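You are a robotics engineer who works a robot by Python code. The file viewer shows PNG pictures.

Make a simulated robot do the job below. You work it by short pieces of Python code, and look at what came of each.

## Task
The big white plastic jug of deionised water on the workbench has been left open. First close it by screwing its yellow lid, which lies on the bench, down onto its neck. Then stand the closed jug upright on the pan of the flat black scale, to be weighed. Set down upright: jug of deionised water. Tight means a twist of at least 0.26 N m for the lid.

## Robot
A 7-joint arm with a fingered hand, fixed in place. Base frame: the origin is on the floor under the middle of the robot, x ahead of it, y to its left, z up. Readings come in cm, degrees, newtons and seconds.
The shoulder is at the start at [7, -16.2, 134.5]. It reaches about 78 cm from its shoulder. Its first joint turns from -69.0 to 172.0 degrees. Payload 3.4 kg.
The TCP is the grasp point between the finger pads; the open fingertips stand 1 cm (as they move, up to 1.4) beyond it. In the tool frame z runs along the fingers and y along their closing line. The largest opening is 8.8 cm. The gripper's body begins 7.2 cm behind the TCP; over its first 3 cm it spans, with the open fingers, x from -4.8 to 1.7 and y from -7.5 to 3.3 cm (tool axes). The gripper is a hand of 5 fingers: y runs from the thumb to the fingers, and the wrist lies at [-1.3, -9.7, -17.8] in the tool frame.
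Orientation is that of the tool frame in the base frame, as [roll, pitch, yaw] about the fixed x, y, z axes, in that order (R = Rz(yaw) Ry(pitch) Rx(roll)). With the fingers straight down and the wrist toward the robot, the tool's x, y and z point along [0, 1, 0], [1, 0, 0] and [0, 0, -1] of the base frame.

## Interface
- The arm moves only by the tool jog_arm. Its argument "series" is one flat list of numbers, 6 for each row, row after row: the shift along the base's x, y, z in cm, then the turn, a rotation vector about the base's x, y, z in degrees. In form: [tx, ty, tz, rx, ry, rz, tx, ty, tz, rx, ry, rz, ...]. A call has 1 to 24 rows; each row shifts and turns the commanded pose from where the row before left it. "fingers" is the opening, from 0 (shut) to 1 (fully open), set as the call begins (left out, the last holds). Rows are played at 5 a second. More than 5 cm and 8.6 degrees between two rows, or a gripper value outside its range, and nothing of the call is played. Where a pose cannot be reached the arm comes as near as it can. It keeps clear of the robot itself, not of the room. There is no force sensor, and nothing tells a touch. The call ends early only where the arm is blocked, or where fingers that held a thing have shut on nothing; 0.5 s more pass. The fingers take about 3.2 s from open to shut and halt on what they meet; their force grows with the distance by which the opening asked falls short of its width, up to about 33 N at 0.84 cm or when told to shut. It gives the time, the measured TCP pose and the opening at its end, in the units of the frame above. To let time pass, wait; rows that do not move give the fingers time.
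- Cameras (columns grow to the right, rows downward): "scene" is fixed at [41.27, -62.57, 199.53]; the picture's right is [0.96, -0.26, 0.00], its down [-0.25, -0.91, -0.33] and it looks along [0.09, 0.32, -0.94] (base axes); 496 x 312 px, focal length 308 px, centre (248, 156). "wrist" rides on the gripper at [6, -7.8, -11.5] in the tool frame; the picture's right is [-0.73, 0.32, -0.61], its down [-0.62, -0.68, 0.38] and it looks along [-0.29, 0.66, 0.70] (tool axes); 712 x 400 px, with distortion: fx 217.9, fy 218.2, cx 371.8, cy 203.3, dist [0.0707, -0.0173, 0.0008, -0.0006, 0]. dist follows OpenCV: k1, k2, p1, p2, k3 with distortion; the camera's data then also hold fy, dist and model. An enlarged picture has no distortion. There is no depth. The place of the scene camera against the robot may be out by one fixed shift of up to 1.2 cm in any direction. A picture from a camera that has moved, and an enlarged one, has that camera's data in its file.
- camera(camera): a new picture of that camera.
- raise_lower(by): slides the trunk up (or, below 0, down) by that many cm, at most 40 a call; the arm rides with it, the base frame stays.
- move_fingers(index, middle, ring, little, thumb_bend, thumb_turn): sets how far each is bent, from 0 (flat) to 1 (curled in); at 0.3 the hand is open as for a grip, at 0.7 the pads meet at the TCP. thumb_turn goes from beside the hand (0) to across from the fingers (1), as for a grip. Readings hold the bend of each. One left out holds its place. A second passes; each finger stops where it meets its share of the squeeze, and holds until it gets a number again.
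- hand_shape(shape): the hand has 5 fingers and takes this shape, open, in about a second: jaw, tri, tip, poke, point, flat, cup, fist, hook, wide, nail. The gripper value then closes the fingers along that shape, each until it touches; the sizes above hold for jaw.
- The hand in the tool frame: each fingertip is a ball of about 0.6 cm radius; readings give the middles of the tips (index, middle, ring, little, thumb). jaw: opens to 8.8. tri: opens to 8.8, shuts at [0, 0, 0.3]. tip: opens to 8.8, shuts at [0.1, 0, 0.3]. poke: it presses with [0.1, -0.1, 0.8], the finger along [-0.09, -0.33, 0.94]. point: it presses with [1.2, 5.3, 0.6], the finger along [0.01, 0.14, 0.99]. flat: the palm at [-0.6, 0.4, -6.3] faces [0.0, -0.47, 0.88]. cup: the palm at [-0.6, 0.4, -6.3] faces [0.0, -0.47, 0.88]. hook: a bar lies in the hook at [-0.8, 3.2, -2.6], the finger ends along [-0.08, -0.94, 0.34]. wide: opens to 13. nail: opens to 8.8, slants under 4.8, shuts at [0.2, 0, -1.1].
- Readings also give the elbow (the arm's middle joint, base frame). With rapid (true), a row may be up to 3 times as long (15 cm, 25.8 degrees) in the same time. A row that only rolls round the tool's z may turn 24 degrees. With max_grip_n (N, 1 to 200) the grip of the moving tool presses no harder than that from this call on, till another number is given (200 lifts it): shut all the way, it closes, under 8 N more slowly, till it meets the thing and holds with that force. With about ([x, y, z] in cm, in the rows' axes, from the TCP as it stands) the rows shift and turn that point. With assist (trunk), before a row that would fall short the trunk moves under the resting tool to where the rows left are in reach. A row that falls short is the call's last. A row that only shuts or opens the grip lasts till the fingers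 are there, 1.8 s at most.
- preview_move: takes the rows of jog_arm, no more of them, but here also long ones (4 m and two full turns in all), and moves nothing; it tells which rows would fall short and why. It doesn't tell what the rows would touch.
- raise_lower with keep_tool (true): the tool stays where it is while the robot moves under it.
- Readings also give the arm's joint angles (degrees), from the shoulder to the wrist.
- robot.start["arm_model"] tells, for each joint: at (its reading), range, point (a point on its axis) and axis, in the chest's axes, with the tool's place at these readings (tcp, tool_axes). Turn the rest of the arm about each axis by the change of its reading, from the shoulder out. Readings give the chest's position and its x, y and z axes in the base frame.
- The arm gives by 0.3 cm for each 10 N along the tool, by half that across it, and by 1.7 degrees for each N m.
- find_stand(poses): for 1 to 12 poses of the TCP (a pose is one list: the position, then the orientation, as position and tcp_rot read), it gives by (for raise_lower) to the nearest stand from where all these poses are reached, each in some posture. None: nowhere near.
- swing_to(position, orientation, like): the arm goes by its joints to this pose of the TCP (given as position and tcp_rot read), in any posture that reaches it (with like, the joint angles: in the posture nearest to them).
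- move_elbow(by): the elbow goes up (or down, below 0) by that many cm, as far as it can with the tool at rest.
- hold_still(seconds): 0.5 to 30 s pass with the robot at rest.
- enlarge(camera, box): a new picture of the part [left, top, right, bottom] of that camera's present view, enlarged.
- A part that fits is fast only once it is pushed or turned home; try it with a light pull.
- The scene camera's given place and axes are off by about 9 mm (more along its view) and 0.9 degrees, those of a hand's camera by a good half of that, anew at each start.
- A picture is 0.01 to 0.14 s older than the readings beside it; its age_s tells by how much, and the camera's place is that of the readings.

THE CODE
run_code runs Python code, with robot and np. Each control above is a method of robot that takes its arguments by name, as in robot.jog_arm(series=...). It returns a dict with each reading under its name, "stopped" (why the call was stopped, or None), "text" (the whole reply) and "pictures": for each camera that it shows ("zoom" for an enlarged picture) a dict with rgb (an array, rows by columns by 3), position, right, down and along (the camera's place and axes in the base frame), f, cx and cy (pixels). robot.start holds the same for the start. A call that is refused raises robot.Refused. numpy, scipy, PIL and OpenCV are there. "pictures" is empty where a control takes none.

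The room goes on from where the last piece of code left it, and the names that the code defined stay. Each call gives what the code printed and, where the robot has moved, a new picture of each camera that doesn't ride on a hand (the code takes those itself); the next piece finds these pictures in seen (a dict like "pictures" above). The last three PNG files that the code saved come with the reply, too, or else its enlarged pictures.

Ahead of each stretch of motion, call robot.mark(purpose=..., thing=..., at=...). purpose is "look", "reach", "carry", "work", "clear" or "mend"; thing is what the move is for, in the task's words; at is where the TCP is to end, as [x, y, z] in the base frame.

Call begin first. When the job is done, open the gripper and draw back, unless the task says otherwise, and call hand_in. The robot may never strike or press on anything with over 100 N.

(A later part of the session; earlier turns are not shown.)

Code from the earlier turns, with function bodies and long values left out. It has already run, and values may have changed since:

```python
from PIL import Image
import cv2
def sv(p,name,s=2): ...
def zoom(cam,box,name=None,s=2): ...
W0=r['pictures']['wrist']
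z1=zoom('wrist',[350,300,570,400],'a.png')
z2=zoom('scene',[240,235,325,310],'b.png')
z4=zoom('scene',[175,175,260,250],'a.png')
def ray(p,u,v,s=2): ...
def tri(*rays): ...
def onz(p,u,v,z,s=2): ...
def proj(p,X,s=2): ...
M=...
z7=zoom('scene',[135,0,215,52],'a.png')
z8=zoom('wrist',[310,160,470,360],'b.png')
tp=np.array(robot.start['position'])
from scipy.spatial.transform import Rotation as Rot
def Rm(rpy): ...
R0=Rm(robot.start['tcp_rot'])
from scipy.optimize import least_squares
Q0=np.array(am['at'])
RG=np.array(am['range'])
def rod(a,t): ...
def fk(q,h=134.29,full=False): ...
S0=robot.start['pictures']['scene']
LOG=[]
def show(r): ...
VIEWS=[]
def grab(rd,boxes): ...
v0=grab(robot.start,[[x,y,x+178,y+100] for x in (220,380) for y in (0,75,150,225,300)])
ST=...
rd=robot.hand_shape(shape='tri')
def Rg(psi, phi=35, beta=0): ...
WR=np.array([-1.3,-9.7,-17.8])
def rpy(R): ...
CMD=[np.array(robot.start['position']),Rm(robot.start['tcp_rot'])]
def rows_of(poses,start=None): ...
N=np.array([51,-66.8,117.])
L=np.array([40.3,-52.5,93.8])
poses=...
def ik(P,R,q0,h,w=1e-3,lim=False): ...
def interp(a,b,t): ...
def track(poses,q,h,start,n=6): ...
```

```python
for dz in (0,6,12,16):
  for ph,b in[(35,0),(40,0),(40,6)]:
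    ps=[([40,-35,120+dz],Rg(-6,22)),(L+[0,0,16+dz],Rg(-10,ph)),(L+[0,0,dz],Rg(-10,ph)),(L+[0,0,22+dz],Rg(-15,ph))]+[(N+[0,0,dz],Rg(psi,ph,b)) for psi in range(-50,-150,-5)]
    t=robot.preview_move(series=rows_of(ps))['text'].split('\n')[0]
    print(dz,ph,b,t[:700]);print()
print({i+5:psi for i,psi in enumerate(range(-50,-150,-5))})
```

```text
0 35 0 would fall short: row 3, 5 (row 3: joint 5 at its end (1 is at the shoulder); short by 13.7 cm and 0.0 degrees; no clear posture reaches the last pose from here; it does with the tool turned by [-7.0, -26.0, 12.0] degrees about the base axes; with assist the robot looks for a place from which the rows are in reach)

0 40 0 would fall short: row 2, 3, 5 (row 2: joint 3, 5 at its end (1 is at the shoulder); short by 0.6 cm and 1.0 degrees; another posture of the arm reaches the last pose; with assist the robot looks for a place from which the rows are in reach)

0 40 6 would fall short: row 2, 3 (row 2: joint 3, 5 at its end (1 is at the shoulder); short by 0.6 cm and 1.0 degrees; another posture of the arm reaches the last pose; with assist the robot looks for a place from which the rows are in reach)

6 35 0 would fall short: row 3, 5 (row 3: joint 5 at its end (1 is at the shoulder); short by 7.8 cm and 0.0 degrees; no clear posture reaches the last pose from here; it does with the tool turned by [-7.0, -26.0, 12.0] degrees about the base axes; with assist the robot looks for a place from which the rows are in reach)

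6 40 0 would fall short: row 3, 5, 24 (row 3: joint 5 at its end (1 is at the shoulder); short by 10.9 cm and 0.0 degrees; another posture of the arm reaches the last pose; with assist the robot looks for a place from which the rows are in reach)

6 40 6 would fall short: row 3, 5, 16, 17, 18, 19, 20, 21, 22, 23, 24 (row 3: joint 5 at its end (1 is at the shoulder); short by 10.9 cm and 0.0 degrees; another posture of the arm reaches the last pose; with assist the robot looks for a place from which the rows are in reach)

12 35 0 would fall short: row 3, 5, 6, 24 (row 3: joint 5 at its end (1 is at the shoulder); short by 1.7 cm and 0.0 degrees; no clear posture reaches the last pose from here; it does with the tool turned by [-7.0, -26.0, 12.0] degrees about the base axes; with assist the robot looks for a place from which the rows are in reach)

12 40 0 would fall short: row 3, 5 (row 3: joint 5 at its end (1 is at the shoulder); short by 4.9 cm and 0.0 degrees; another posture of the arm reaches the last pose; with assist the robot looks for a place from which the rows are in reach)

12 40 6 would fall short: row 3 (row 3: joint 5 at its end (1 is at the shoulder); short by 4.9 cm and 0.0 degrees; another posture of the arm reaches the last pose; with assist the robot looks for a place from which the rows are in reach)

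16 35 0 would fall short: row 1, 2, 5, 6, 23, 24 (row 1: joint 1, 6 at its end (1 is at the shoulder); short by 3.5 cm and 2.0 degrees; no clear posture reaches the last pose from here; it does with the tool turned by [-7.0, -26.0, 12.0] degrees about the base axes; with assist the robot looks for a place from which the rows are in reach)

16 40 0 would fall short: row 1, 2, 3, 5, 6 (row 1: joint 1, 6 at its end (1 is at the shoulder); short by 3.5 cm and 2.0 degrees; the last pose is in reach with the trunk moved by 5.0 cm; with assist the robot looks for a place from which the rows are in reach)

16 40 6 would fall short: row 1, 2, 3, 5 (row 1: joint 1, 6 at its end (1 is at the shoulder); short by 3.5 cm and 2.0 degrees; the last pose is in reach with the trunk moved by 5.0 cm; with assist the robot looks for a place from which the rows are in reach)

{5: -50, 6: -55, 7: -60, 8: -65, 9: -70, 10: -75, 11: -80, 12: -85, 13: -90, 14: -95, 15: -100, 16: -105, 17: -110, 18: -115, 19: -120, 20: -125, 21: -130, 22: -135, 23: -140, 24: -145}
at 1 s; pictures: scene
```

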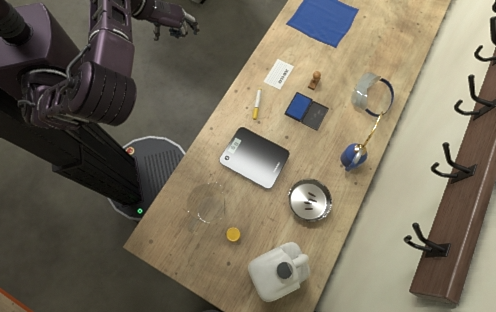

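```python
def swivel(q,h):
    pts=fk(q,h,True)[2];S,E,W=pts[1],pts[3],pts[5]
    u=(W-S)/np.linalg.norm(W-S);d=np.array([0,0,-1.]);d-=u*(d@u);d/=np.linalg.norm(d);o=np.cross(d,u)
    e=E-S;return np.degrees(np.arctan2(e@o,e@d))
def iks(P,R,sw,h,q0=np.array([70,55,-50,50,100,-30,0.])):
    def f(q):
        p,Q=fk(q,h)
        return np.r_[p-P,Rot.from_matrix(Q@R.T).as_rotvec(degrees=True)*0.3,(swivel(q,h)-sw)*0.1]
    s=least_squares(f,q0);return s.x,np.linalg.norm(s.fun)
print(swivel(Q0,134))
for h in (128,124):
  for sw in (0,20,40,60,80):
    print('h',h,'sw',sw)
    q=np.array([70,55,-50,50,100,-30,0.])
    for nm,P,R in [('pre',L+[0,0,16],Rg(-12)),('lid',L,Rg(-12)),('n60',N,Rg(-62)),('n80',N,Rg(-80)),('n100',N,Rg(-100)),('n120',N,Rg(-120)),('n138',N,Rg(-136))]:
        q,e=iks(P,R,sw,h,q);print('  ',nm,q.round(0),round(e,2),fk(q,h,True)[2][3].round(0))
```

```text
116.52714121925891
h 128 sw 0
   pre [  30.   47.   51.   69.   54. -110.  -15.] 0.0 [ 18. -40. 112.]
   lid [ 23.  40.  56.  50.  49. -93. -37.] 0.0 [ 17. -38. 108.]
   n60 [ 64.  55.  22.  37.  26. -71.  17.] 0.0 [ 23. -42. 123.]
   n80 [ 55.  49.  27.  55.   9. -74.  40.] 0.0 [ 24. -40. 119.]
   n100 [ 56.  43.  25.  60. -11. -78.  61.] 0.0 [ 26. -38. 118.]
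   n120 [ 62.  40.  19.  53. -29. -81.  83.] 0.0 [ 29. -37. 120.]
   n138 [ 73.  38.  11.  34. -41. -83. 103.] 0.0 [ 31. -36. 124.]
h 128 sw 20
   pre [  18.   54.   43.   69.   71. -100.   -9.] 0.0 [ 14. -42. 113.]
   lid [ 15.  45.  43.  50.  67. -85. -32.] 0.0 [ 14. -39. 109.]
   n60 [ 62.  61.   5.  37.  43. -67.  23.] 0.0 [ 21. -43. 124.]
   n80 [ 51.  56.  13.  55.  23. -72.  49.] 0.0 [ 22. -42. 120.]
   n100 [ 52.  52.  10.  60.   4. -78.  72.] 0.0 [ 23. -41. 119.]
   n120 [ 60.  48.   2.  53. -13. -85.  92.] 0.0 [ 26. -39. 120.]
   n138 [ 73.  44.  -9.  34. -22. -86. 108.] 0.0 [ 29. -37. 124.]
h 128 sw 40
   pre [  6.  62.  37.  69.  87. -88.  -7.] 0.0 [ 11. -44. 115.]
   lid [  8.  51.  30.  50.  85. -77. -30.] 0.0 [ 12. -41. 110.]
   n60 [ 63.  67. -16.  37.  59. -62.  28.] 0.0 [ 20. -44. 125.]
   n80 [ 49.  65.  -4.  55.  37. -67.  59.] 0.0 [ 19. -44. 122.]
   n100 [ 51.  61.  -7.  60.  18. -76.  83.] 0.0 [ 21. -43. 121.]
   n120 [ 62.  56. -18.  53.   4. -85. 101.] 0.0 [ 24. -41. 122.]
   n138 [ 76.  49. -30.  34.  -4. -88. 114.] 0.0 [ 28. -39. 125.]
h 128 sw 60
   pre [ -9.  70.  33.  69. 103. -76.  -8.] 0.0 [  8. -46. 119.]
   lid [  3.  58.  15.  50. 103. -68. -30.] 0.0 [ 11. -43. 113.]
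   n60 [ 71.  72. -42.  37.  77. -55.  31.] 0.0 [ 18. -45. 126.]
   n80 [ 56.  73. -28.  55.  51. -60.  67.] 0.0 [ 17. -45. 124.]
   n100 [ 59.  69. -32.  60.  32. -72.  93.] 0.0 [ 19. -45. 124.]
   n120 [ 70.  63. -43.  53.  21. -83. 111.] 0.0 [ 23. -43. 125.]
   n138 [ 82.  53. -53.  34.  15. -87. 121.] 0.0 [ 27. -40. 127.]
h 128 sw 80
   pre [ 148.  101. -142.   69.  121.  -64.  -13.] 0.0 [  7. -47. 123.]
   lid [ 181.  114. -181.   50.  122.  -59.  -34.] 0.0 [ 10. -44. 115.]
   n60 [ 629.  105. -619.   37.   95.  -49.   32.] 0.0 [ 18. -45. 128.]
   n80 [ 622.  101. -612.   55.   65.  -51.   73.] 0.0 [ 16. -46. 128.]
   n100 [ 623.  105. -612.   60.   46.  -65.  102.] 0.0 [ 18. -45. 128.]
   n120 [ 626.  113. -616.   53.   37.  -79.  119.] 0.0 [ 22. -44. 128.]
   n138 [ 630.  125. -620.   34.   34.  -85.  127.] 0.0 [ 27. -40. 129.]
h 124 sw 0
   pre [  34.   50.   48.   70.   55. -113.  -10.] 0.0 [ 19. -41. 110.]
   lid [ 24.  40.  56.  58.  50. -99. -30.] 0.0 [ 17. -38. 104.]
   n60 [ 74.  57.  14.  34.  26. -73.  18.] 0.0 [ 23. -42. 122.]
   n80 [ 63.  51.  22.  53.   9. -78.  40.] 0.0 [ 25. -41. 118.]
   n100 [ 62.  45.  20.  58. -11. -81.  60.] 0.0 [ 27. -39. 117.]
   n120 [ 69.  41.  14.  51. -29. -84.  81.] 0.0 [ 29. -37. 118.]
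   n138 [ 81.  39.   6.  31. -41. -85. 101.] 0.0 [ 31. -36. 123.]
h 124 sw 20
   pre [  22.   57.   41.   70.   73. -102.   -5.] 0.0 [ 15. -43. 111.]
   lid [ 14.  46.  44.  58.  67. -90. -25.] 0.0 [ 14. -40. 105.]
   n60 [ 73.  62.  -5.  34.  43. -70.  24.] 0.0 [ 22. -43. 123.]
   n80 [ 59.  59.   6.  53.  24. -75.  49.] 0.0 [ 22. -43. 118.]
   n100 [ 60.  54.   5.  58.   5. -81.  71.] 0.0 [ 24. -41. 117.]
   n120 [ 68.  49.  -3.  51. -12. -87.  90.] 0.0 [ 27. -39. 119.]
   n138 [ 81.  44. -14.  31. -22. -87. 106.] 0.0 [ 30. -37. 123.]
h 124 sw 40
   pre [  8.  66.  36.  70.  89. -90.  -3.] 0.0 [ 11. -45. 113.]
   lid [  6.  53.  33.  58.  84. -80. -23.] 0.0 [ 11. -42. 107.]
   n60 [ 77.  67. -27.  34.  60. -65.  28.] 0.0 [ 20. -44. 124.]
   n80 [ 60.  67. -13.  53.  39. -70.  58.] 0.0 [ 19. -44. 120.]
   n100 [ 61.  63. -15.  58.  20. -79.  81.] 0.0 [ 21. -43. 119.]
   n120 [ 71.  56. -24.  51.   5. -88.  99.] 0.0 [ 25. -41. 121.]
   n138 [ 84.  48. -35.  31.  -3. -89. 112.] 0.0 [ 29. -38. 124.]
h 124 sw 60
   pre [-10.  74.  36.  70. 105. -78.  -4.] 0.0 [  8. -46. 117.]
   lid [ -1.  61.  21.  58. 102. -69. -23.] 0.0 [  9. -44. 110.]
   n60 [ 87.  71. -56.  34.  78. -59.  30.] 0.0 [ 19. -45. 125.]
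   n80 [ 71.  74. -41.  53.  54. -63.  65.] 0.0 [ 17. -45. 123.]
   n100 [ 72.  70. -42.  58.  35. -74.  91.] 0.0 [ 19. -45. 122.]
   n120 [ 80.  63. -51.  51.  23. -85. 108.] 0.0 [ 23. -43. 123.]
   n138 [ 90.  52. -59.  31.  16. -88. 118.] 0.0 [ 28. -39. 125.]
h 124 sw 80
   pre [ 134.   98. -125.   70.  122.  -67.  -10.] 0.0 [  7. -47. 121.]
   lid [ 174.  111. -172.   58.  120.  -60.  -27.] 0.0 [  9. -45. 113.]
   n60 [104.  73. -92.  34.  97. -52.  31.] 0.0 [ 18. -45. 127.]
   n80 [102.  78. -89.  53.  68. -55.  71.] 0.0 [ 16. -46. 126.]
   n100 [ 98.  74. -86.  58.  49. -67.  99.] 0.0 [ 18. -45. 126.]
   n120 [ 97.  66. -84.  51.  39. -81. 116.] 0.0 [ 22. -43. 126.]
   n138 [ 97.  53. -84.  31.  35. -86. 123.] 0.0 [ 28. -39. 127.]
at 1 s; pictures: none, as the robot has not moved
```

```python
CP=R0.T@(W0['position']-tp);CR=R0.T@np.stack([W0['right'],W0['down'],W0['along']],1)
def wcam(P,R):
    C=R@CR;return dict(position=np.array(P)+R@CP,right=C[:,0],down=C[:,1],along=C[:,2],f=W0['f'],fy=W0['fy'],cx=W0['cx'],cy=W0['cy'],dist=W0['dist'])
for P,R in [([39,-22,127],Rg(-4,14)),([39,-30,124],Rg(-6,20)),([39,-38,120],Rg(-8,26)),(L+[0,0,18.5],Rg(-11)),(L+[0,0,4],Rg(-11)),(N+[-4,6,5],Rg(-45)),(N+[0,0,3],Rg(-60))]:
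    print(P,proj(wcam(P,R),np.array([L,N,[33.6,-42,107]]),1).round(0).tolist())
from scipy.interpolate import CubicSpline
from scipy.spatial.transform import RotationSpline
def path(wps,step=4.0,rstep=7.0,ease=True,start=None,n=None):
    """smooth rows through waypoints"""
    pts=[tuple(start or CMD)]+[(np.array(p,float),R) for p,R in wps]
    d=[max(np.linalg.norm(b[0]-a[0])/step,np.degrees(Rot.from_matrix(b[1]@a[1].T).magnitude())/rstep,1e-6) for a,b in zip(pts,pts[1:])]
    s=np.r_[0,np.cumsum(d)]
    from scipy.interpolate import PchipInterpolator
    cs=PchipInterpolator(s,np.array([p for p,_ in pts]))
    rv=PchipInterpolator(s,np.array([Rot.from_matrix(R@pts[0][1].T).as_rotvec() for _,R in pts]))
    n=n or int(np.ceil(s[-1]+(1 if ease else 0)))
    w=np.ones(n)
    if ease and n>2: w[0]=w[-1]=0.5
    t=np.cumsum(w)/w.sum()*s[-1]
    return [(cs(x),Rot.from_rotvec(rv(x)).as_matrix()@pts[0][1]) for x in t]
def go(poses,**kw):
    global rd
    rd=robot.jog_arm(series=rows_of(poses),**kw)
    CMD[0],CMD[1]=np.array(poses[-1][0]),poses[-1][1]
    show(rd)
    print('stopped',rd['stopped'],'| off cmd',np.array(rd['position'])-CMD[0],Rot.from_matrix(Rm(rd['tcp_rot'])@CMD[1].T).as_rotvec(degrees=True))
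    return rd
a=path([([39.5,-30,124],Rg(-6,20))]);b=path([(L+[0,0,19],Rg(-11))],start=a[-1])
print(len(a),len(b),robot.preview_move(series=rows_of(a+b))['text'])
```

```text
[39, -22, 127] [[437.0, 369.0], [608.0, 329.0], [430.0, 407.0]]
[39, -30, 124] [[433.0, 356.0], [620.0, 291.0], [409.0, 391.0]]
[39, -38, 120] [[421.0, 341.0], [625.0, 241.0], [368.0, 371.0]]
[ 40.3 -52.5 112.3] [[359.0, 321.0], [570.0, 128.0], [183.0, 354.0]]
[ 40.3 -52.5  97.8] [[365.0, 270.0], [398.0, 179.0], [51.0, 197.0]]
[ 47.  -60.8 122. ] [[316.0, 431.0], [400.0, 219.0], [206.0, 568.0]]
[ 51.  -66.8 120. ] [[308.0, 552.0], [366.0, 264.0], [30166.0, -115315.0]]
9 8 every row is in reach
fingertips at the last pose, as now bent (base frame): [[45.1, -52.6, 113.1], [45.0, -53.7, 112.2], [38.7, -56.4, 115.2], [38.5, -57.4, 114.9], [35.3, -51.4, 112.8]]
at 1 s; pictures: scene
```

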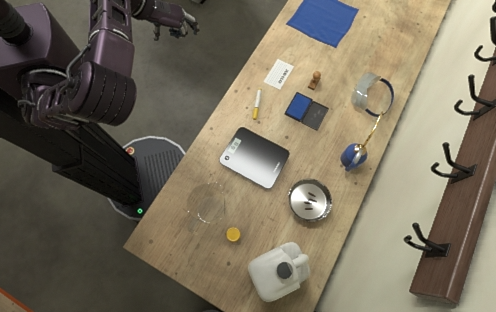

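```python
robot.mark(purpose='reach',thing='yellow lid',at=[40.3,-52.5,93.8])
go(path([([39.8,-35,121.5],Rg(-7,24))]),fingers=0.82)
BX=[[x,y,x+178,y+100] for x in (100,240,380) for y in (0,75,150,225,300)]
v1=grab(rd,BX);sv(v1['full'],'a.png')
z12=zoom('wrist',[350,290,550,400],'b.png')
c=proj(S0,rd['position'],1)[0];print(c)
z13=zoom('scene',[int(c[0]-50),int(c[1]-25),int(c[0]+33),int(c[1]+27)],'c.png');v1['scene']=z13
```

```text
t: 4.0
position: [39.53, -34.99, 121.54]
tcp_rot: [-179.9, -23.8, 83.0]
gripper_width: 7.19
shape: tri
bend: [0.37, 0.37, 0.95, 0.96, 0.38, 0.98]
fingertips: [[0.66, 4.25, 0.36], [-0.71, 4.17, 0.31], [-2.04, -0.68, -4.74], [-3.1, -0.72, -5.21], [-0.04, -4.25, 0.14]]
joint angles: [135.2, 104.1, -120.2, 119.8, 90.2, -64.2, 33.2]
elbow: [4.33, -46.68, 129.76]
joints allow a turn about the tool's z of: [30.0, -80.0]
trunk travel left (down, up): [-83.1, 10.9]
chest position: [-0.01, -0.41, 134.32]
chest axes: [[1.0, 0.0, 0.0001], [0.0, 1.0, 0.0024], [-0.0001, -0.0024, 1.0]]
stopped None | off cmd [-0.27  0.01  0.04] [-0.19  0.12  0.04]
b.png (398, 712, 3) {'position': array([ 31.89, -33.23, 134.28]), 'right': array([ 0.21, -0.94,  0.26]), 'down': array([-0.73, -0.33, -0.6 ]), 'along': array([ 0.65, -0.07, -0.76]), 'f': 806.1, 'cx': 79.6, 'cy': -302.0, 'age_s': 0.095}
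[214.5  160.21]
c.png (312, 496, 3) {'position': array([ 41.27, -62.57, 199.53]), 'right': array([ 0.96, -0.26,  0.  ]), 'down': array([-0.25, -0.91, -0.33]), 'along': array([ 0.09,  0.32, -0.94]), 'f': 1841.4, 'cx': 502.0, 'cy': 126.1, 'age_s': 0.097}
at 4 s; pictures: scene, a.png, b.png, c.png
```

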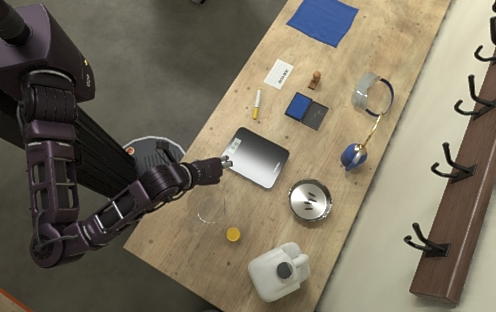

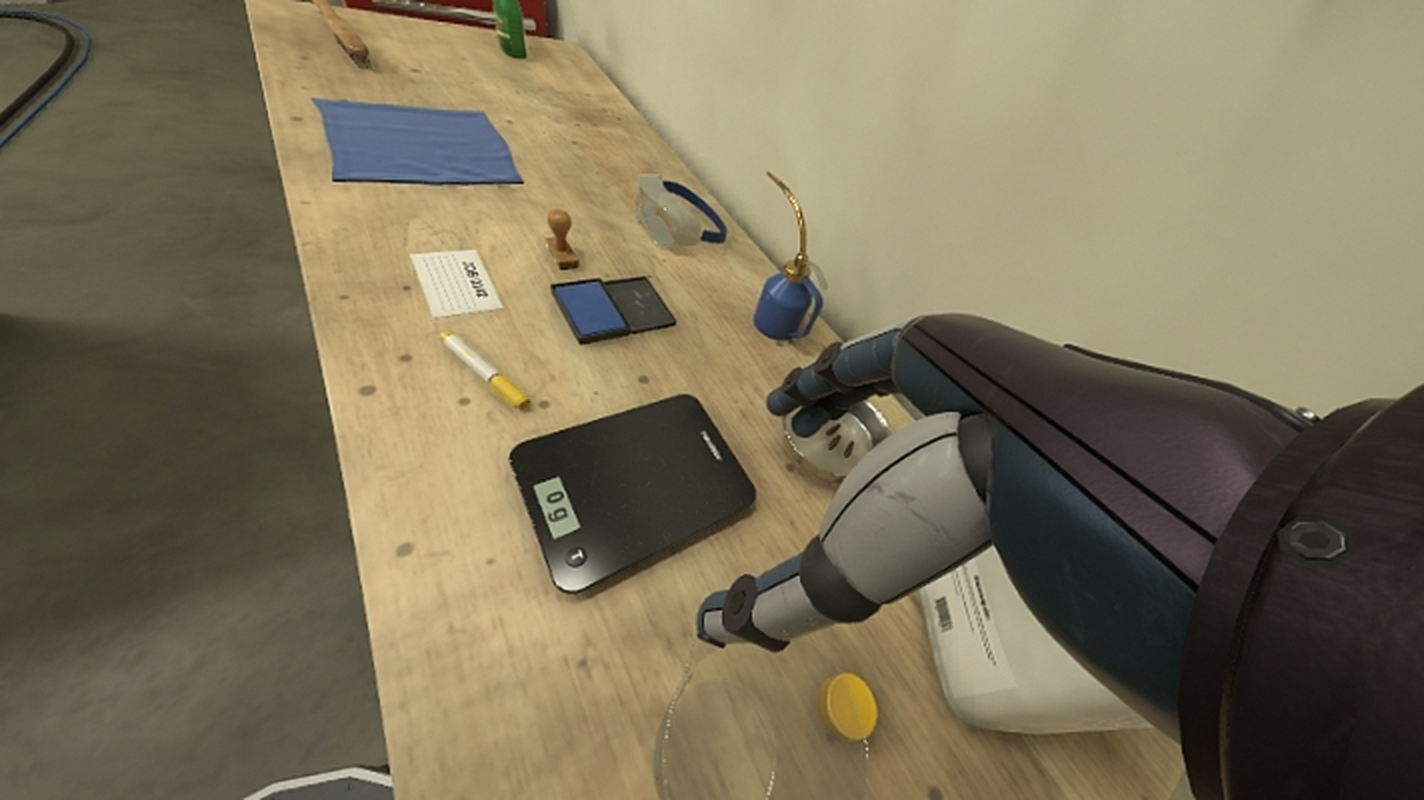

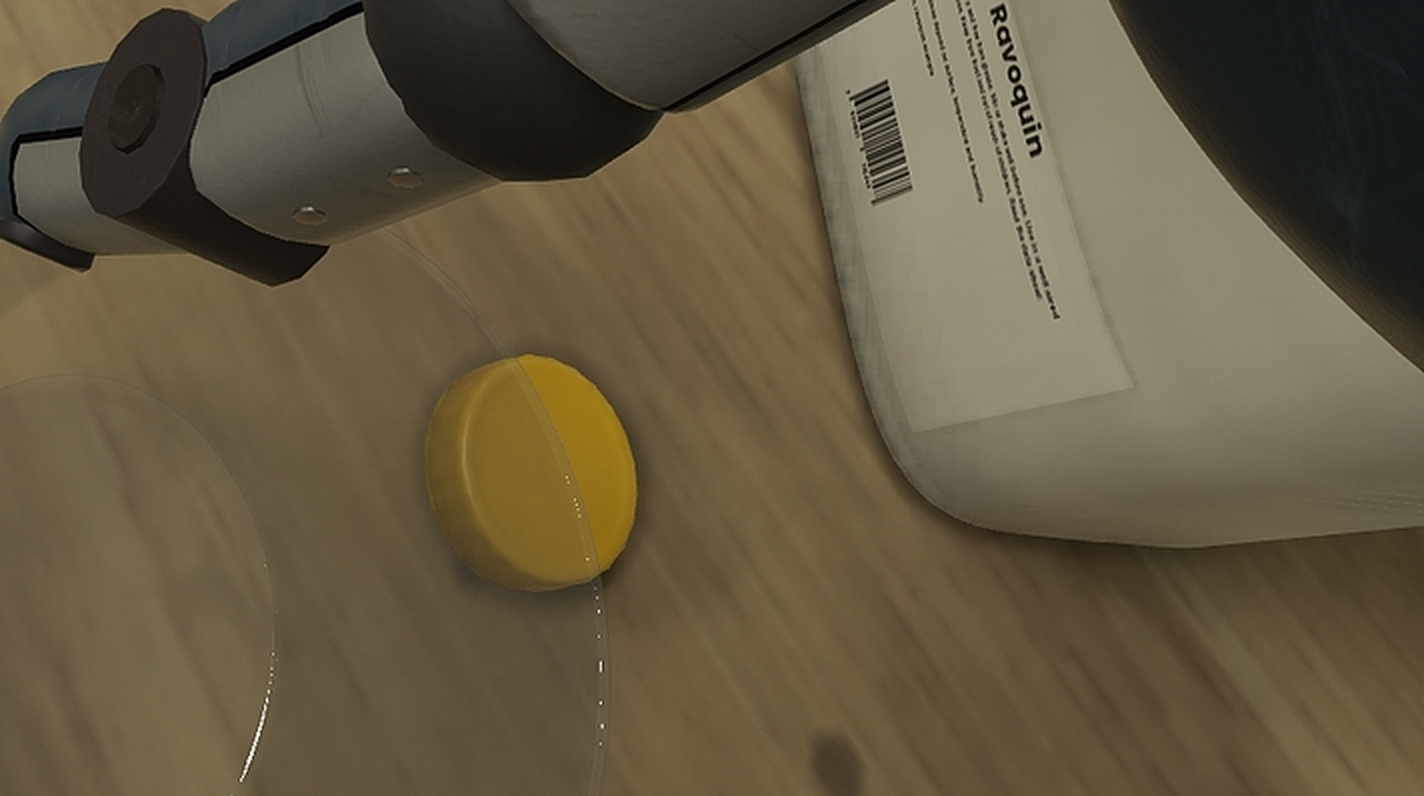

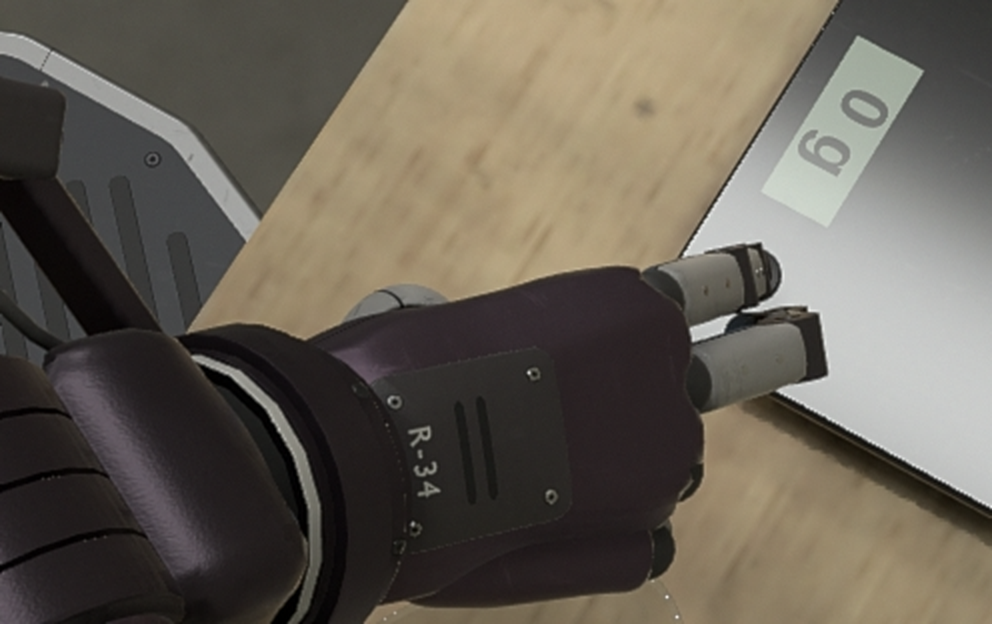

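```python
def Cm(p): 
    C=np.stack([p['right'],p['down'],p['along']],1);u,_,vt=np.linalg.svd(C);return u@vt
SC=Cm(S0);SP=np.array(S0['position'])
CAL=dict(s=np.zeros(6),w=np.zeros(6),zt=92.3)
def isscene(p): return np.allclose(p['position'],SP,atol=.05)
def fix(p,cal=None,d=None):
    cal=cal or CAL;c=cal['s'] if isscene(p) else cal['w']
    C=Cm(p);q=dict(p);q['position']=np.array(p['position'])+C@c[:3];C=C@Rot.from_rotvec(c[3:],degrees=True).as_matrix()
    if d is not None: q['position']=q['position']+d[:3];C=Rot.from_rotvec(d[3:],degrees=True).as_matrix()@C
    q['right'],q['down'],q['along']=C.T;return q
RES=0.1;X0,X1,Y0,Y1=10,110,-82,25
gx,gy=np.meshgrid(np.arange(X0,X1,RES),np.arange(Y0,Y1,RES))
def ortho(pics,z):
    out=np.zeros(gx.shape+(3,),np.uint8);best=np.zeros(gx.shape)
    G=np.stack([gx.ravel(),gy.ravel(),np.full(gx.size,z)],1)
    for p in pics:
        q=fix(p);uv=proj(q,G,1).reshape(gx.shape+(2,)).astype(np.float32);H,W=p['rgb'].shape[:2]
        m=np.minimum(np.minimum(uv[...,0],W-uv[...,0]),np.minimum(uv[...,1],H-uv[...,1]))*(((G-q['position'])@q['along']).reshape(gx.shape)>1)
        im=cv2.remap(p['rgb'],uv[...,0]-.5,uv[...,1]-.5,cv2.INTER_LINEAR)
        k=m>np.maximum(best,1);out[k]=im[k];best[k]=m[k]
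    return out
def woodmask(o):
    h=cv2.cvtColor(cv2.GaussianBlur(o,(0,0),1),cv2.COLOR_RGB2HSV)
    m=(h[...,0]>12)&(h[...,0]<24)&(h[...,1]>45)&(h[...,1]<150)&(h[...,2]>60)
    poly=np.array([[6,-47],[88,37],[150,18],[57,-80],[35,-77]]);pm=np.zeros(m.shape,np.uint8)
    cv2.fillPoly(pm,[((poly-[X0,Y0])/RES).astype(np.int32)],1);return m&(pm>0)
def hp(o):
    g=np.log(o.astype(np.float32).mean(2)+10);return cv2.GaussianBlur(g,(0,0),1.2)-cv2.GaussianBlur(g,(0,0),8)
def camdir(p,X):
    q=fix(p);d=Cm(q).T@(X-q['position']);return d/np.linalg.norm(d)
def match(v,OS,S=30,w=28,thr=0.6):
    z=CAL['zt'];O=ortho(v['z'],z);A,B=hp(OS),hp(O);ma,mb=woodmask(OS),woodmask(O);out=[]
    for i in range(w+S,A.shape[0]-w-S,30):
        for j in range(w+S,A.shape[1]-w-S,30):
            if mb[i-w-6:i+w+6,j-w-6:j+w+6].mean()<.995 or ma[i-w:i+w,j-w:j+w].mean()<.97: continue
            c=cv2.matchTemplate(A[i-w-S:i+w+S,j-w-S:j+w+S],B[i-w:i+w,j-w:j+w],cv2.TM_CCOEFF_NORMED)
            a,b=np.unravel_index(c.argmax(),c.shape)
            if c[a,b]<thr or min(a,b)==0 or max(a,b)==2*S: continue
            da=.5*(c[a-1,b]-c[a+1,b])/(c[a-1,b]-2*c[a,b]+c[a+1,b]);db=.5*(c[a,b-1]-c[a,b+1])/(c[a,b-1]-2*c[a,b]+c[a,b+1])
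            Xw=np.array([gx[i,j],gy[i,j],z]);Xs=Xw+[(b+db-S)*RES,(a+da-S)*RES,0]
            out.append((camdir(S0,Xs),camdir(v['full'],Xw),Xw,Xs-Xw))
    v['m']=out;v['O']=O;print(len(out),np.median([o[3] for o in out],0) if out else None)
OS=ortho(ST,CAL['zt'])
for v in VIEWS: match(v,OS)
im=np.hstack([OS,v0['O'],v1['O']]).copy()
for k,v in enumerate(VIEWS):
    for o in v['m']:
        a=((o[2][:2]-[X0,Y0])/RES+[(k+1)*OS.shape[1],0]).astype(int);cv2.line(im,tuple(a),tuple((a+o[3][:2]/RES).astype(int)),(255,0,0),2)
Image.fromarray(im[::-1]).resize((1800,642)).save('a.png')
z14=zoom('scene',[130,120,213,172],'b.png')
```

```text
99 [-0.98 -0.24  0.  ]
63 [0.77 1.17 0.  ]
b.png (312, 496, 3) {'position': array([ 41.27, -62.57, 199.53]), 'right': array([ 0.96, -0.26,  0.  ]), 'down': array([-0.25, -0.91, -0.33]), 'along': array([ 0.09,  0.32, -0.94]), 'f': 1841.4, 'cx': 705.2, 'cy': 215.8, 'age_s': 0.097}
at 4 s; pictures: a.png, b.png
```

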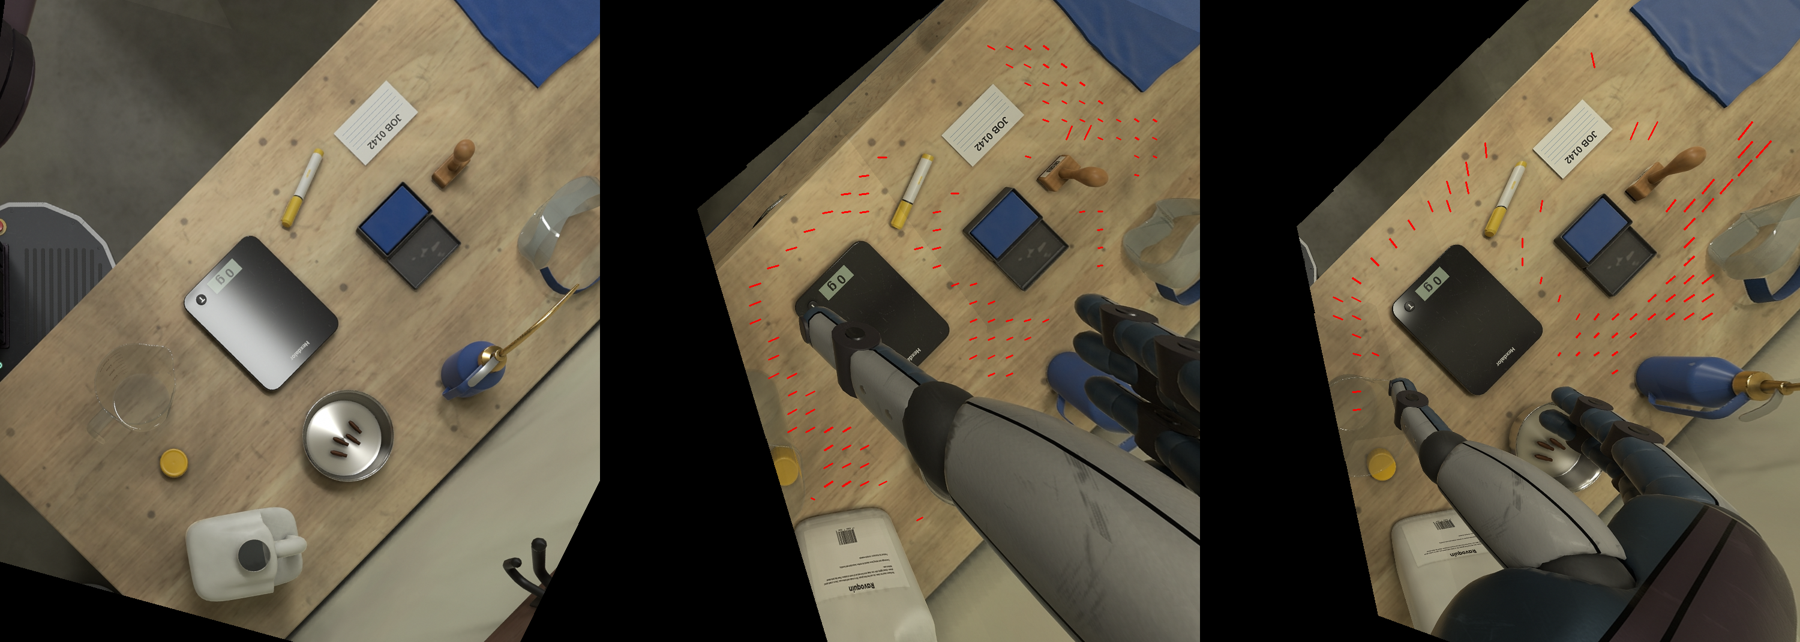

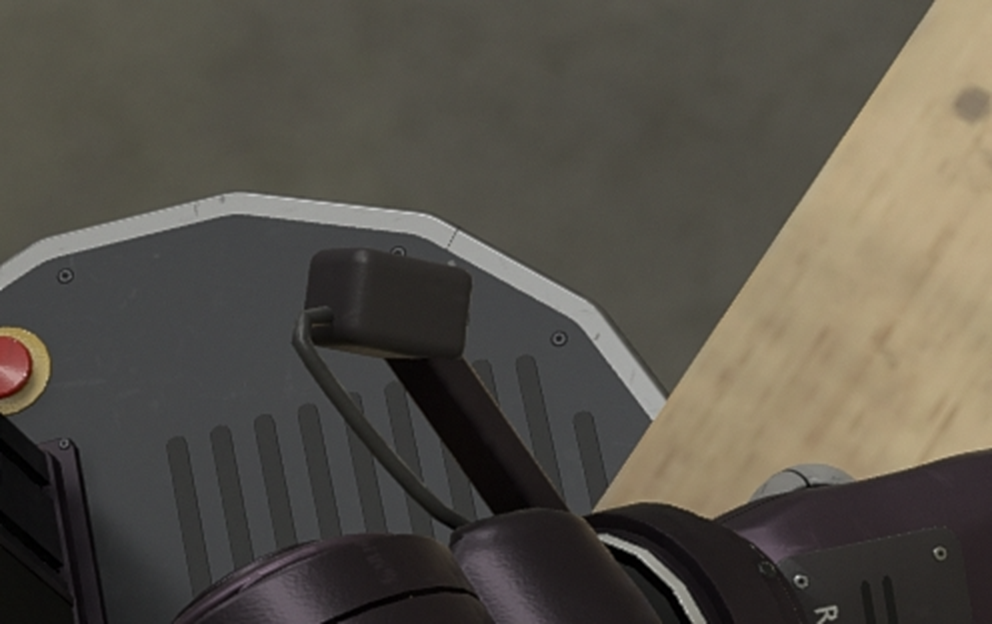

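```python
def pdir(p,u,v,s=2):
    o,d=ray(p,u,v,s);return Cm(p).T@d
# screws on the back of the hand, seen by the scene camera: (reading, picture, {id:(u,v)})
SCR=[(robot.start,z7,{0:(402,37),1:(426,136),2:(267,89)}),(v1['rd'],z13,{0:(533,373),1:(551,497),2:(415,529),3:(394,402)})]
# fingertip balls in the wrist camera: (reading, picture, {finger:(u,v)})
TIPS=[(robot.start,z8,{0:(735,148),1:(779,190),2:(835,222)})]
def ba(verbose=True):
    nv=len(VIEWS)
    def un(x): return dict(s=x[:6],w=x[6:12],zt=x[12]),x[13:25].reshape(4,3),x[25:].reshape(nv,6)
    def f(x,parts=False):
        cal,sc,dv=un(x);r=[]
        qs=fix(S0,cal);Cs=Cm(qs)
        for v,d in zip(VIEWS,dv):
            if not v.get('m'): continue
            q=fix(v['full'],cal,d);a=np.array([m[0] for m in v['m']])@Cs.T;b=np.array([m[1] for m in v['m']])@Cm(q).T
            A=qs['position']+a*((cal['zt']-qs['position'][2])/a[:,2:]);B=q['position']+b*((cal['zt']-q['position'][2])/b[:,2:])
            e=(A-B)[:,:2]/0.08;n=np.linalg.norm(e,axis=1,keepdims=True)+1e-9
            r.append((e/n*np.sqrt(np.log1p(n**2))).ravel())
        rs=[]
        for g,p,obs in SCR:
            for k,uv in obs.items():
                X=np.array(g['position'])+Rm(g['tcp_rot'])@sc[k];rs+=list((proj(fix(p,cal),X)[0]-uv)/(2*p['f'])*70/0.08)
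        rt=[]
        for g,p,obs in TIPS:
            for k,uv in obs.items():
                X=np.array(g['position'])+Rm(g['tcp_rot'])@np.array(g['fingertips'][k]);rt+=list((proj(fix(p,cal),X)[0]-uv)/(2*p['f'])*17/0.25)
        pr=np.r_[x[:3]/.9,x[3:6]/.6,x[6:9]/.35,x[9:12]/.4,(sc-[-1.3,-1,-11]).ravel()/5,(dv/[.05,.05,.05,.08,.08,.08]).ravel()]
        if parts: return r,np.array(rs),np.array(rt)
        return np.concatenate(r+[rs,rt,pr])
    x=np.r_[CAL['s'],CAL['w'],CAL['zt'],np.tile([-1.3,-1,-11],4),np.zeros(6*nv)]
    s=least_squares(f,x);cal,sc,dv=un(s.x);CAL.update(cal);CAL['sc']=sc
    for v,d in zip(VIEWS,dv): v['d']=d
    if verbose:
        sd=np.sqrt(np.diag(np.linalg.inv(s.jac.T@s.jac)));r,rs,rt=f(s.x,True)
        print(CAL,'\nsd',sd[:13],'\ndv',dv,'\nres',[np.median(abs(a))*.08 for a in r],rs*.08,rt*.25)
CAL['zt']=90.5
ba()
OS=ortho(ST,CAL['zt'])
for v in VIEWS: match(v,OS,S=8,thr=.55)
ba()
```

```text
{'s': array([ 0.27, -0.4 ,  1.12,  0.06,  0.65,  0.38]), 'w': array([-0.84, -0.27, -0.21,  0.28, -0.42,  0.45]), 'zt': np.float64(89.76440191376227), 'sc': array([[ -0.03,   0.28,  -9.46],
       [ -2.48,   0.26,  -9.45],
       [ -2.47,  -2.25, -11.23],
       [ -0.04,  -2.28, -11.01]])} 
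sd [0.3  0.23 0.39 0.08 0.11 0.08 0.14 0.14 0.3  0.08 0.08 0.09 0.2 ] 
dv [[-0.01  0.01 -0.02 -0.    0.08  0.03]
 [ 0.01 -0.01  0.02  0.01 -0.07 -0.07]] 
res [np.float64(0.01915305106566186), np.float64(0.026882639262058527)] [ 0.01 -0.    0.01 -0.    0.02 -0.   -0.01  0.   -0.01  0.   -0.02  0.
  0.    0.  ] [-0.11  0.06 -0.15 -0.03 -0.09  0.03]
115 [-0.13  0.05  0.  ]
97 [ 0.17 -0.01  0.  ]
{'s': array([ 0.58, -0.28,  1.18,  0.12,  0.48,  0.38]), 'w': array([-0.84, -0.26, -0.22,  0.27, -0.41,  0.42]), 'zt': np.float64(89.83506876341892), 'sc': array([[ -0.09,   0.37,  -9.45],
       [ -2.54,   0.35,  -9.43],
       [ -2.54,  -2.15, -11.22],
       [ -0.1 ,  -2.18, -11.01]])} 
sd [0.27 0.22 0.38 0.07 0.1  0.08 0.14 0.14 0.3  0.07 0.08 0.09 0.19] 
dv [[-0.01  0.01 -0.01 -0.02  0.09  0.03]
 [ 0.01 -0.01  0.02  0.03 -0.08 -0.07]] 
res [np.float64(0.012738411519302995), np.float64(0.018154629488100253)] [ 0.01 -0.    0.01 -0.    0.03 -0.01 -0.01  0.   -0.02  0.   -0.03  0.
  0.    0.  ] [-0.11  0.05 -0.15 -0.04 -0.1   0.01]
at 4 s; pictures: none, as the robot has not moved
```

```python
def R_(p,u,v,s=2,d=None): return ray(fix(p,d=d),u,v,s)
def Z_(p,u,v,z,s=2): return onz(fix(p),u,v,z,s)
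for k,(a,b) in M.items(): print(k,*tri(R_(*a),R_(*b,d=v0['d'])))
print('lid',tri(R_(z4,627,496),R_(z1,437,680,d=v0['d']),R_(z12,550,466,d=v1['d'])))
print('spout',tri(R_(z4,492,62),R_(z1,395,573)))
def circ(c,r,n=90,ax=None):
    t=np.linspace(0,2*np.pi,n,endpoint=False)
    P=np.stack([np.cos(t),np.sin(t),0*t],1)*r
    if ax is not None: P=P@ax.T
    return np.array(c)+P
def draw(p,curves,name,s=2,d=None,crop=None):
    im=cv2.resize(p['rgb'],None,fx=s,fy=s,interpolation=cv2.INTER_CUBIC)
    for c in curves:
        for u,v in proj(fix(p,d=d),c,s):
            if abs(u)<1e4 and abs(v)<1e4: cv2.circle(im,(int(u),int(v)),1,(255,0,0),-1)
    Image.fromarray(im).save(name)
def yellow(p,smin=150):
    h=cv2.cvtColor(cv2.GaussianBlur(p['rgb'],(0,0),.7),cv2.COLOR_RGB2HSV)
    m=((h[...,0]>16)&(h[...,0]<30)&(h[...,1]>smin)&(h[...,2]>50)).astype(np.uint8)
    c=max(cv2.findContours(m,cv2.RETR_EXTERNAL,cv2.CHAIN_APPROX_NONE)[0],key=cv2.contourArea)[:,0]
    return c+.5
obs=[(z4,None,yellow(z4,150)),(z12,v1['d'],yellow(z12,135)),(z1,v0['d'],yellow(z1,135))]
def sd_hull(uv,pts):
    hl=cv2.convexHull(uv.astype(np.float32),returnPoints=False)[:,0];H=uv[hl];E=np.roll(H,-1,0)-H
    n=np.stack([E[:,1],-E[:,0]],1);n/=np.linalg.norm(n,axis=1)[:,None]
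    if ((H-H.mean(0))*n).sum()<0: n=-n
    return (pts@n.T-(H*n).sum(1)).max(1)
def lidpts(c,r,h,ax=np.eye(3)):
    c=np.array(c);u=ax[:,2]
    return np.vstack([circ(c,r,ax=ax),circ(c+u*(h-.15),r,ax=ax),circ(c+u*h,r-.15,ax=ax)])
def f(x): return np.concatenate([sd_hull(proj(fix(p,d=d),lidpts(x[:3],x[3],x[4]),1),c[::2])+.5 for p,d,c in obs])
s=least_squares(f,[40.5,-52,89.8,2.4,2],loss='soft_l1');print(s.x,np.median(abs(s.fun)));LID=s.x
draw(z12,[lidpts(LID[:3],*LID[3:])],'a.png',d=v1['d'])
NK=tri(R_(*M['neck'][0]),R_(*M['neck'][1],d=v0['d']))[0]
print([np.linalg.norm(Z_(z2,u,v,NK[2])-NK) for u,v in [(445,296),(583,296),(514,222),(514,371)]])
draw(z1,[lidpts(LID[:3],*LID[3:]),circ(NK,2.1)],'b.png',d=v0['d'])
zt=CAL['zt']
print('glass base',Z_(z4,443,293,zt),'rim',[Z_(z4,u,v,104.5) for u,v in [(243,240),(400,388),(560,240),(490,62),(250,450),(330,495),(500,350)]])
print('jug',[Z_(z2,u,v,z) for u,v,z in [(212,265,zt+1),(215,280,108),(240,215,zt+1),(360,555,110),(640,435,110),(475,95,110),(580,60,101),(725,310,101),(712,185,109),(600,240,112)]])
```

```text
k1 [55.91  2.67 89.9 ] [0.03 0.03]
k2 [61.18  2.53 89.92] [0.01 0.01]
k3 [58.17 -5.8  89.82] [0.02 0.02]
k4 [ 60.96 -13.16  89.73] [0.03 0.03]
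k5 [ 64.8  -17.64  89.84] [0.03 0.03]
k6 [ 69.36 -22.    89.88] [0.01 0.01]
k7 [ 42.49 -10.73  89.86] [0.01 0.01]
k8 [ 43.41 -17.57  89.84] [0.02 0.02]
k9 [ 90.36 -15.26  89.87] [0.02 0.02]
k10 [ 95.82 -15.87  89.91] [0.02 0.02]
d1 [ 50.48 -17.7   91.61] [0.01 0.01]
d2 [ 52.1  -19.48  91.72] [0.01 0.01]
d3 [ 47.76 -23.72  91.71] [0.02 0.02]
d4 [ 46.14 -22.03  91.69] [0. 0.]
lid [ 40.44 -51.72  92.15] [0.02 0.02]
neck [ 51.04 -66.07 115.32] [0.02 0.02]
lid (array([ 40.42, -51.69,  92.11]), array([0.03, 0.06, 0.08]))
spout (array([ 40.04, -36.18, 104.8 ]), array([0.25, 0.25]))
[ 40.47 -51.71  89.81   2.33   2.23] 0.6207322662265469
[np.float64(2.1187202797471576), np.float64(2.0844168655235356), np.float64(2.1220798603028266), np.float64(2.1326499672699515)]
glass base [ 35.04 -41.31  89.84] rim [array([ 29.35, -40.22, 104.5 ]), array([ 33.69, -47.03, 104.5 ]), array([ 40.59, -43.38, 104.5 ]), array([ 39.72, -36.13, 104.5 ]), array([ 28.02, -47.7 , 104.5 ]), array([ 30.43, -50.02, 104.5 ]), array([ 37.49, -46.68, 104.5 ])]
jug [array([ 42.54, -62.91,  90.84]), array([ 42.42, -63.26, 108.  ]), array([ 44.12, -61.41,  90.84]), array([ 44.58, -72.27, 110.  ]), array([ 54.17, -71.37, 110.  ]), array([ 52.29, -60.03, 110.  ]), array([ 57.43, -59.69, 101.  ]), array([ 59.67, -69.26, 101.  ]), array([ 59.11, -64.88, 109.  ]), array([ 54.54, -65.39, 112.  ])]
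at 4 s; pictures: a.png, b.png
```

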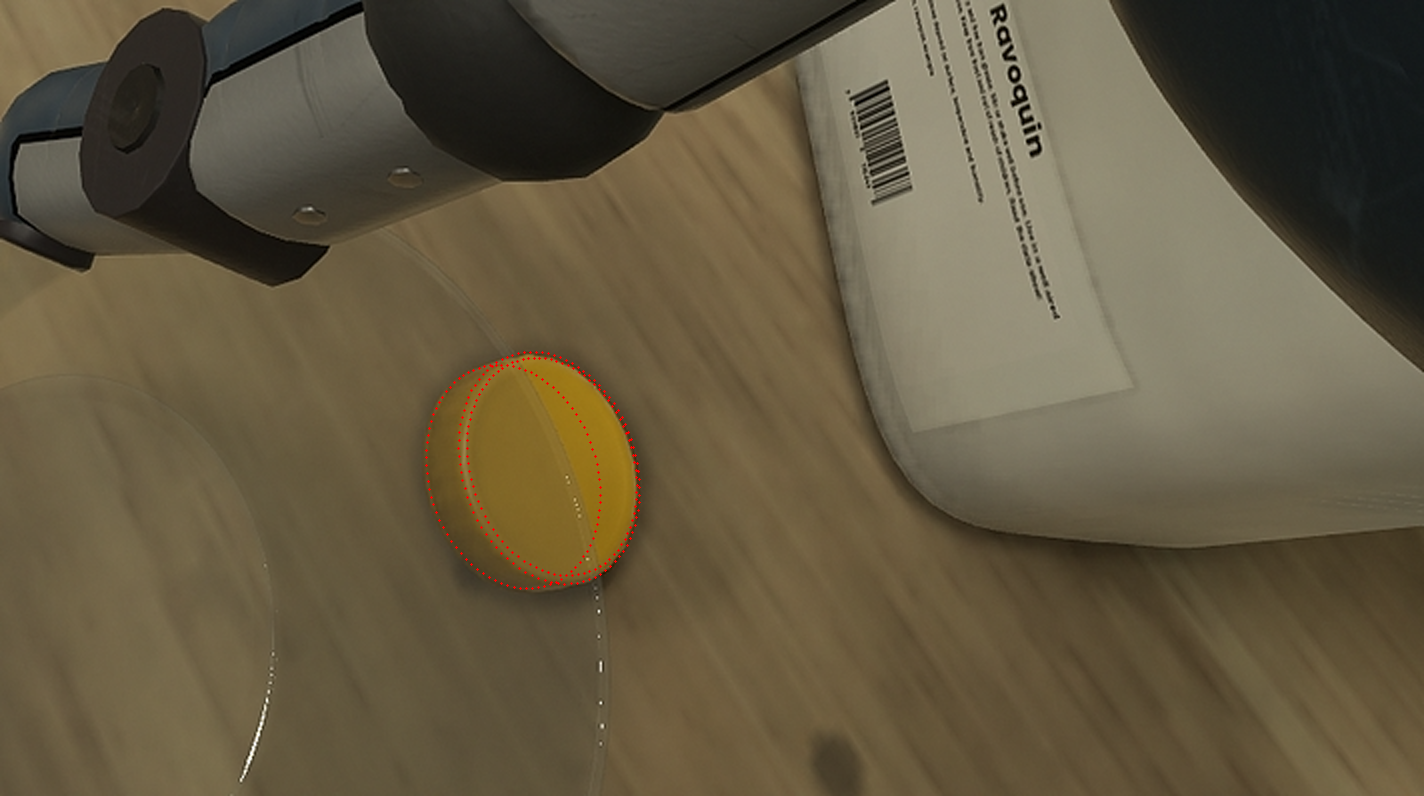

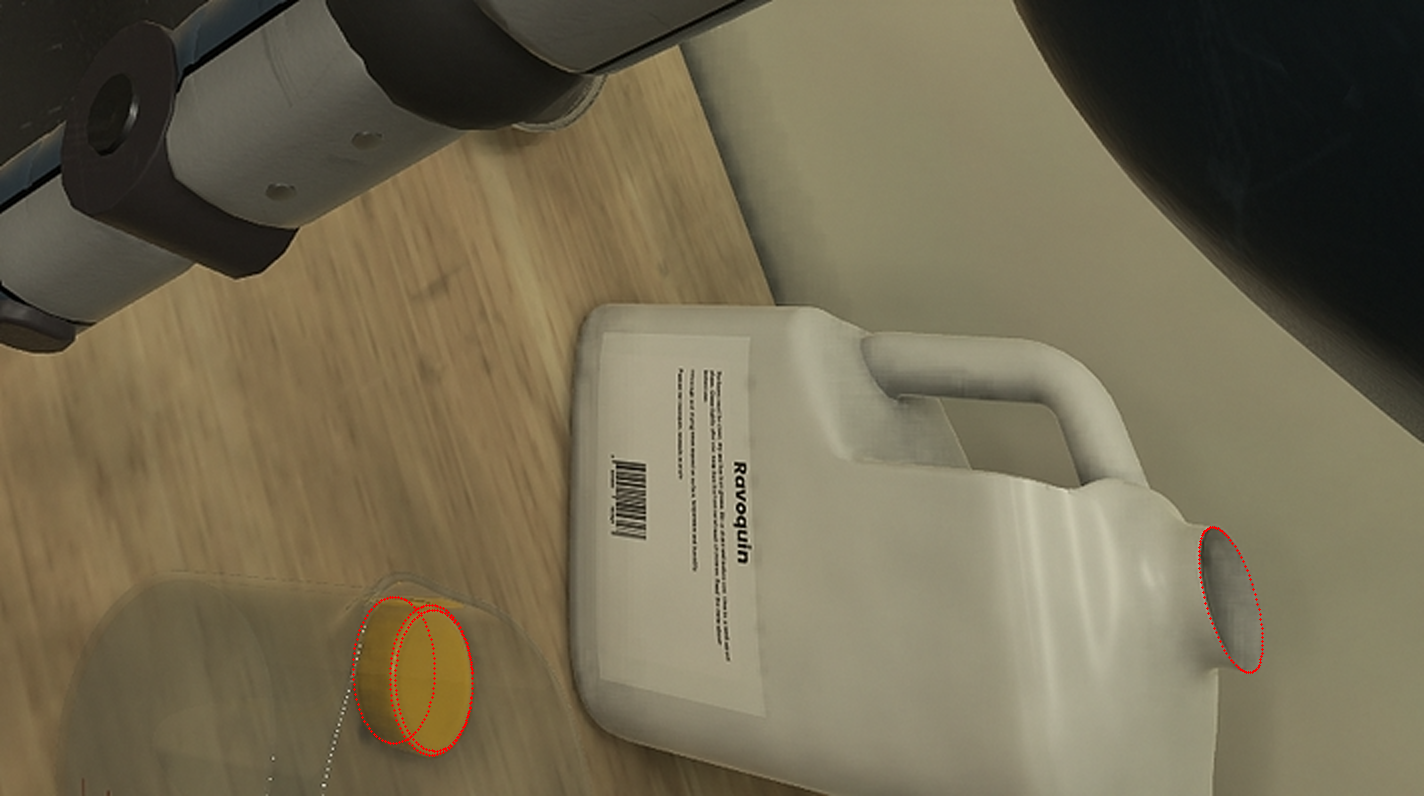

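```python
qc=fix(W0);cpos=R0.T@(qc['position']-tp);cal_=R0.T@qc['along']
HS={'thumb':([0,-4.25,.14],.8),'tIP':([.2,-4.5,-2],1),'tMCP':([.4,-4.3,-4.8],1.1),'tmeta':([.5,-4,-7.5],1.5),'itip':([.66,4.25,.36],.7),'iPIP':([.9,3.8,-3.6],.9),'iMCP':([1,1.8,-7],1),
'mPIP':([-.8,4.9,-3.8],.9),'rPIP':([-2.4,2.7,-3],.9),'rMCP':([-2.6,1.7,-7.2],1),'lMCP':([-4,1,-6.8],1),'lmeta':([-3.8,-2,-9],1.2),'lPIP':([-3.7,1.9,-3.6],.9),'flange':([-1.3,-5.8,-12.6],3.4),'wrist':(WR,4.2),'cam':(cpos-.7*cal_,1.5),'cam2':(cpos-2.3*cal_,1.5)}
def seg(X,a,b):
    a,b=np.array(a),np.array(b);t=np.clip((X-a)@(b-a)/((b-a)@(b-a)),0,1);return np.linalg.norm(X-a-t*(b-a))
def dglass(X):
    r=np.linalg.norm(X[:2]-[35,-41.3])-(4.9+.9*min(1,(X[2]-89.8)/15));h=X[2]-104.8
    return min(np.hypot(max(r,0),max(h,0)),seg(X,[32,-46,103.5],[29,-49,102])-1.3,seg(X,[29,-49,102],[29,-49.5,94])-1.3)
def djug(X):
    c,s_=np.cos(np.radians(11)),np.sin(np.radians(11));d=X[:2]-[51,-66];d=np.abs([c*d[0]+s_*d[1],-s_*d[0]+c*d[1]])-[6.2,3.9]
    return np.hypot(max(np.linalg.norm(np.maximum(d,0))-2,0),max(X[2]-110,0))
L=np.array([40.47,-51.71,91.4])
for ph in (30,35,40):
    for psi in (0,-5,-10,-15,-20):
        R=Rg(psi,ph);g=min((dglass(L+[0,0,dz]+R@np.array(c))-r,k) for k,(c,r) in HS.items() for dz in range(0,18));j=min((djug(L+R@np.array(c))-r,k) for k,(c,r) in HS.items())
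        print(ph,psi,round(g[0],1),g[1],round(j[0],1),j[1])
for ph in (33,36):
  for psi in (-6,-10,-14):
    b=path([(L+[0,0,22],Rg(psi,ph))])+[(L+[0,0,dz],Rg(psi,ph)) for dz in (20,18,16,14,12)]
    print(ph,psi,len(b),robot.preview_move(series=rows_of(b))['text'].split('\n')[0][:150])
```

```text
30 0 2.0 cam 2.5 lMCP
30 -5 1.5 cam 2.8 lMCP
30 -10 1.0 cam 3.1 lMCP
30 -15 0.6 cam 3.6 lMCP
30 -20 0.2 cam 3.9 rMCP
35 0 2.8 cam 2.2 lMCP
35 -5 2.2 cam 2.5 lMCP
35 -10 1.7 cam 2.9 lMCP
35 -15 1.2 cam 3.3 rMCP
35 -20 0.7 cam 3.7 rMCP
40 0 3.6 cam 2.0 lMCP
40 -5 3.0 cam 2.3 lMCP
40 -10 2.4 cam 2.8 lMCP
40 -15 1.8 cam 3.1 rMCP
40 -20 1.3 cam 3.5 rMCP
33 -6 11 every row is in reach
33 -10 11 every row is in reach
33 -14 11 would fall short: row 11 (row 11: joint 3, 5 at its end (1 is at the shoulder); short by 2.0 cm and 0.0 degrees; another posture of the arm reaches th
36 -6 11 every row is in reach
36 -10 11 every row is in reach
36 -14 11 would fall short: row 10, 11 (row 10: joint 3, 5 at its end (1 is at the shoulder); short by 1.2 cm and 0.0 degrees; another posture of the arm reache
at 4 s; pictures: scene
```

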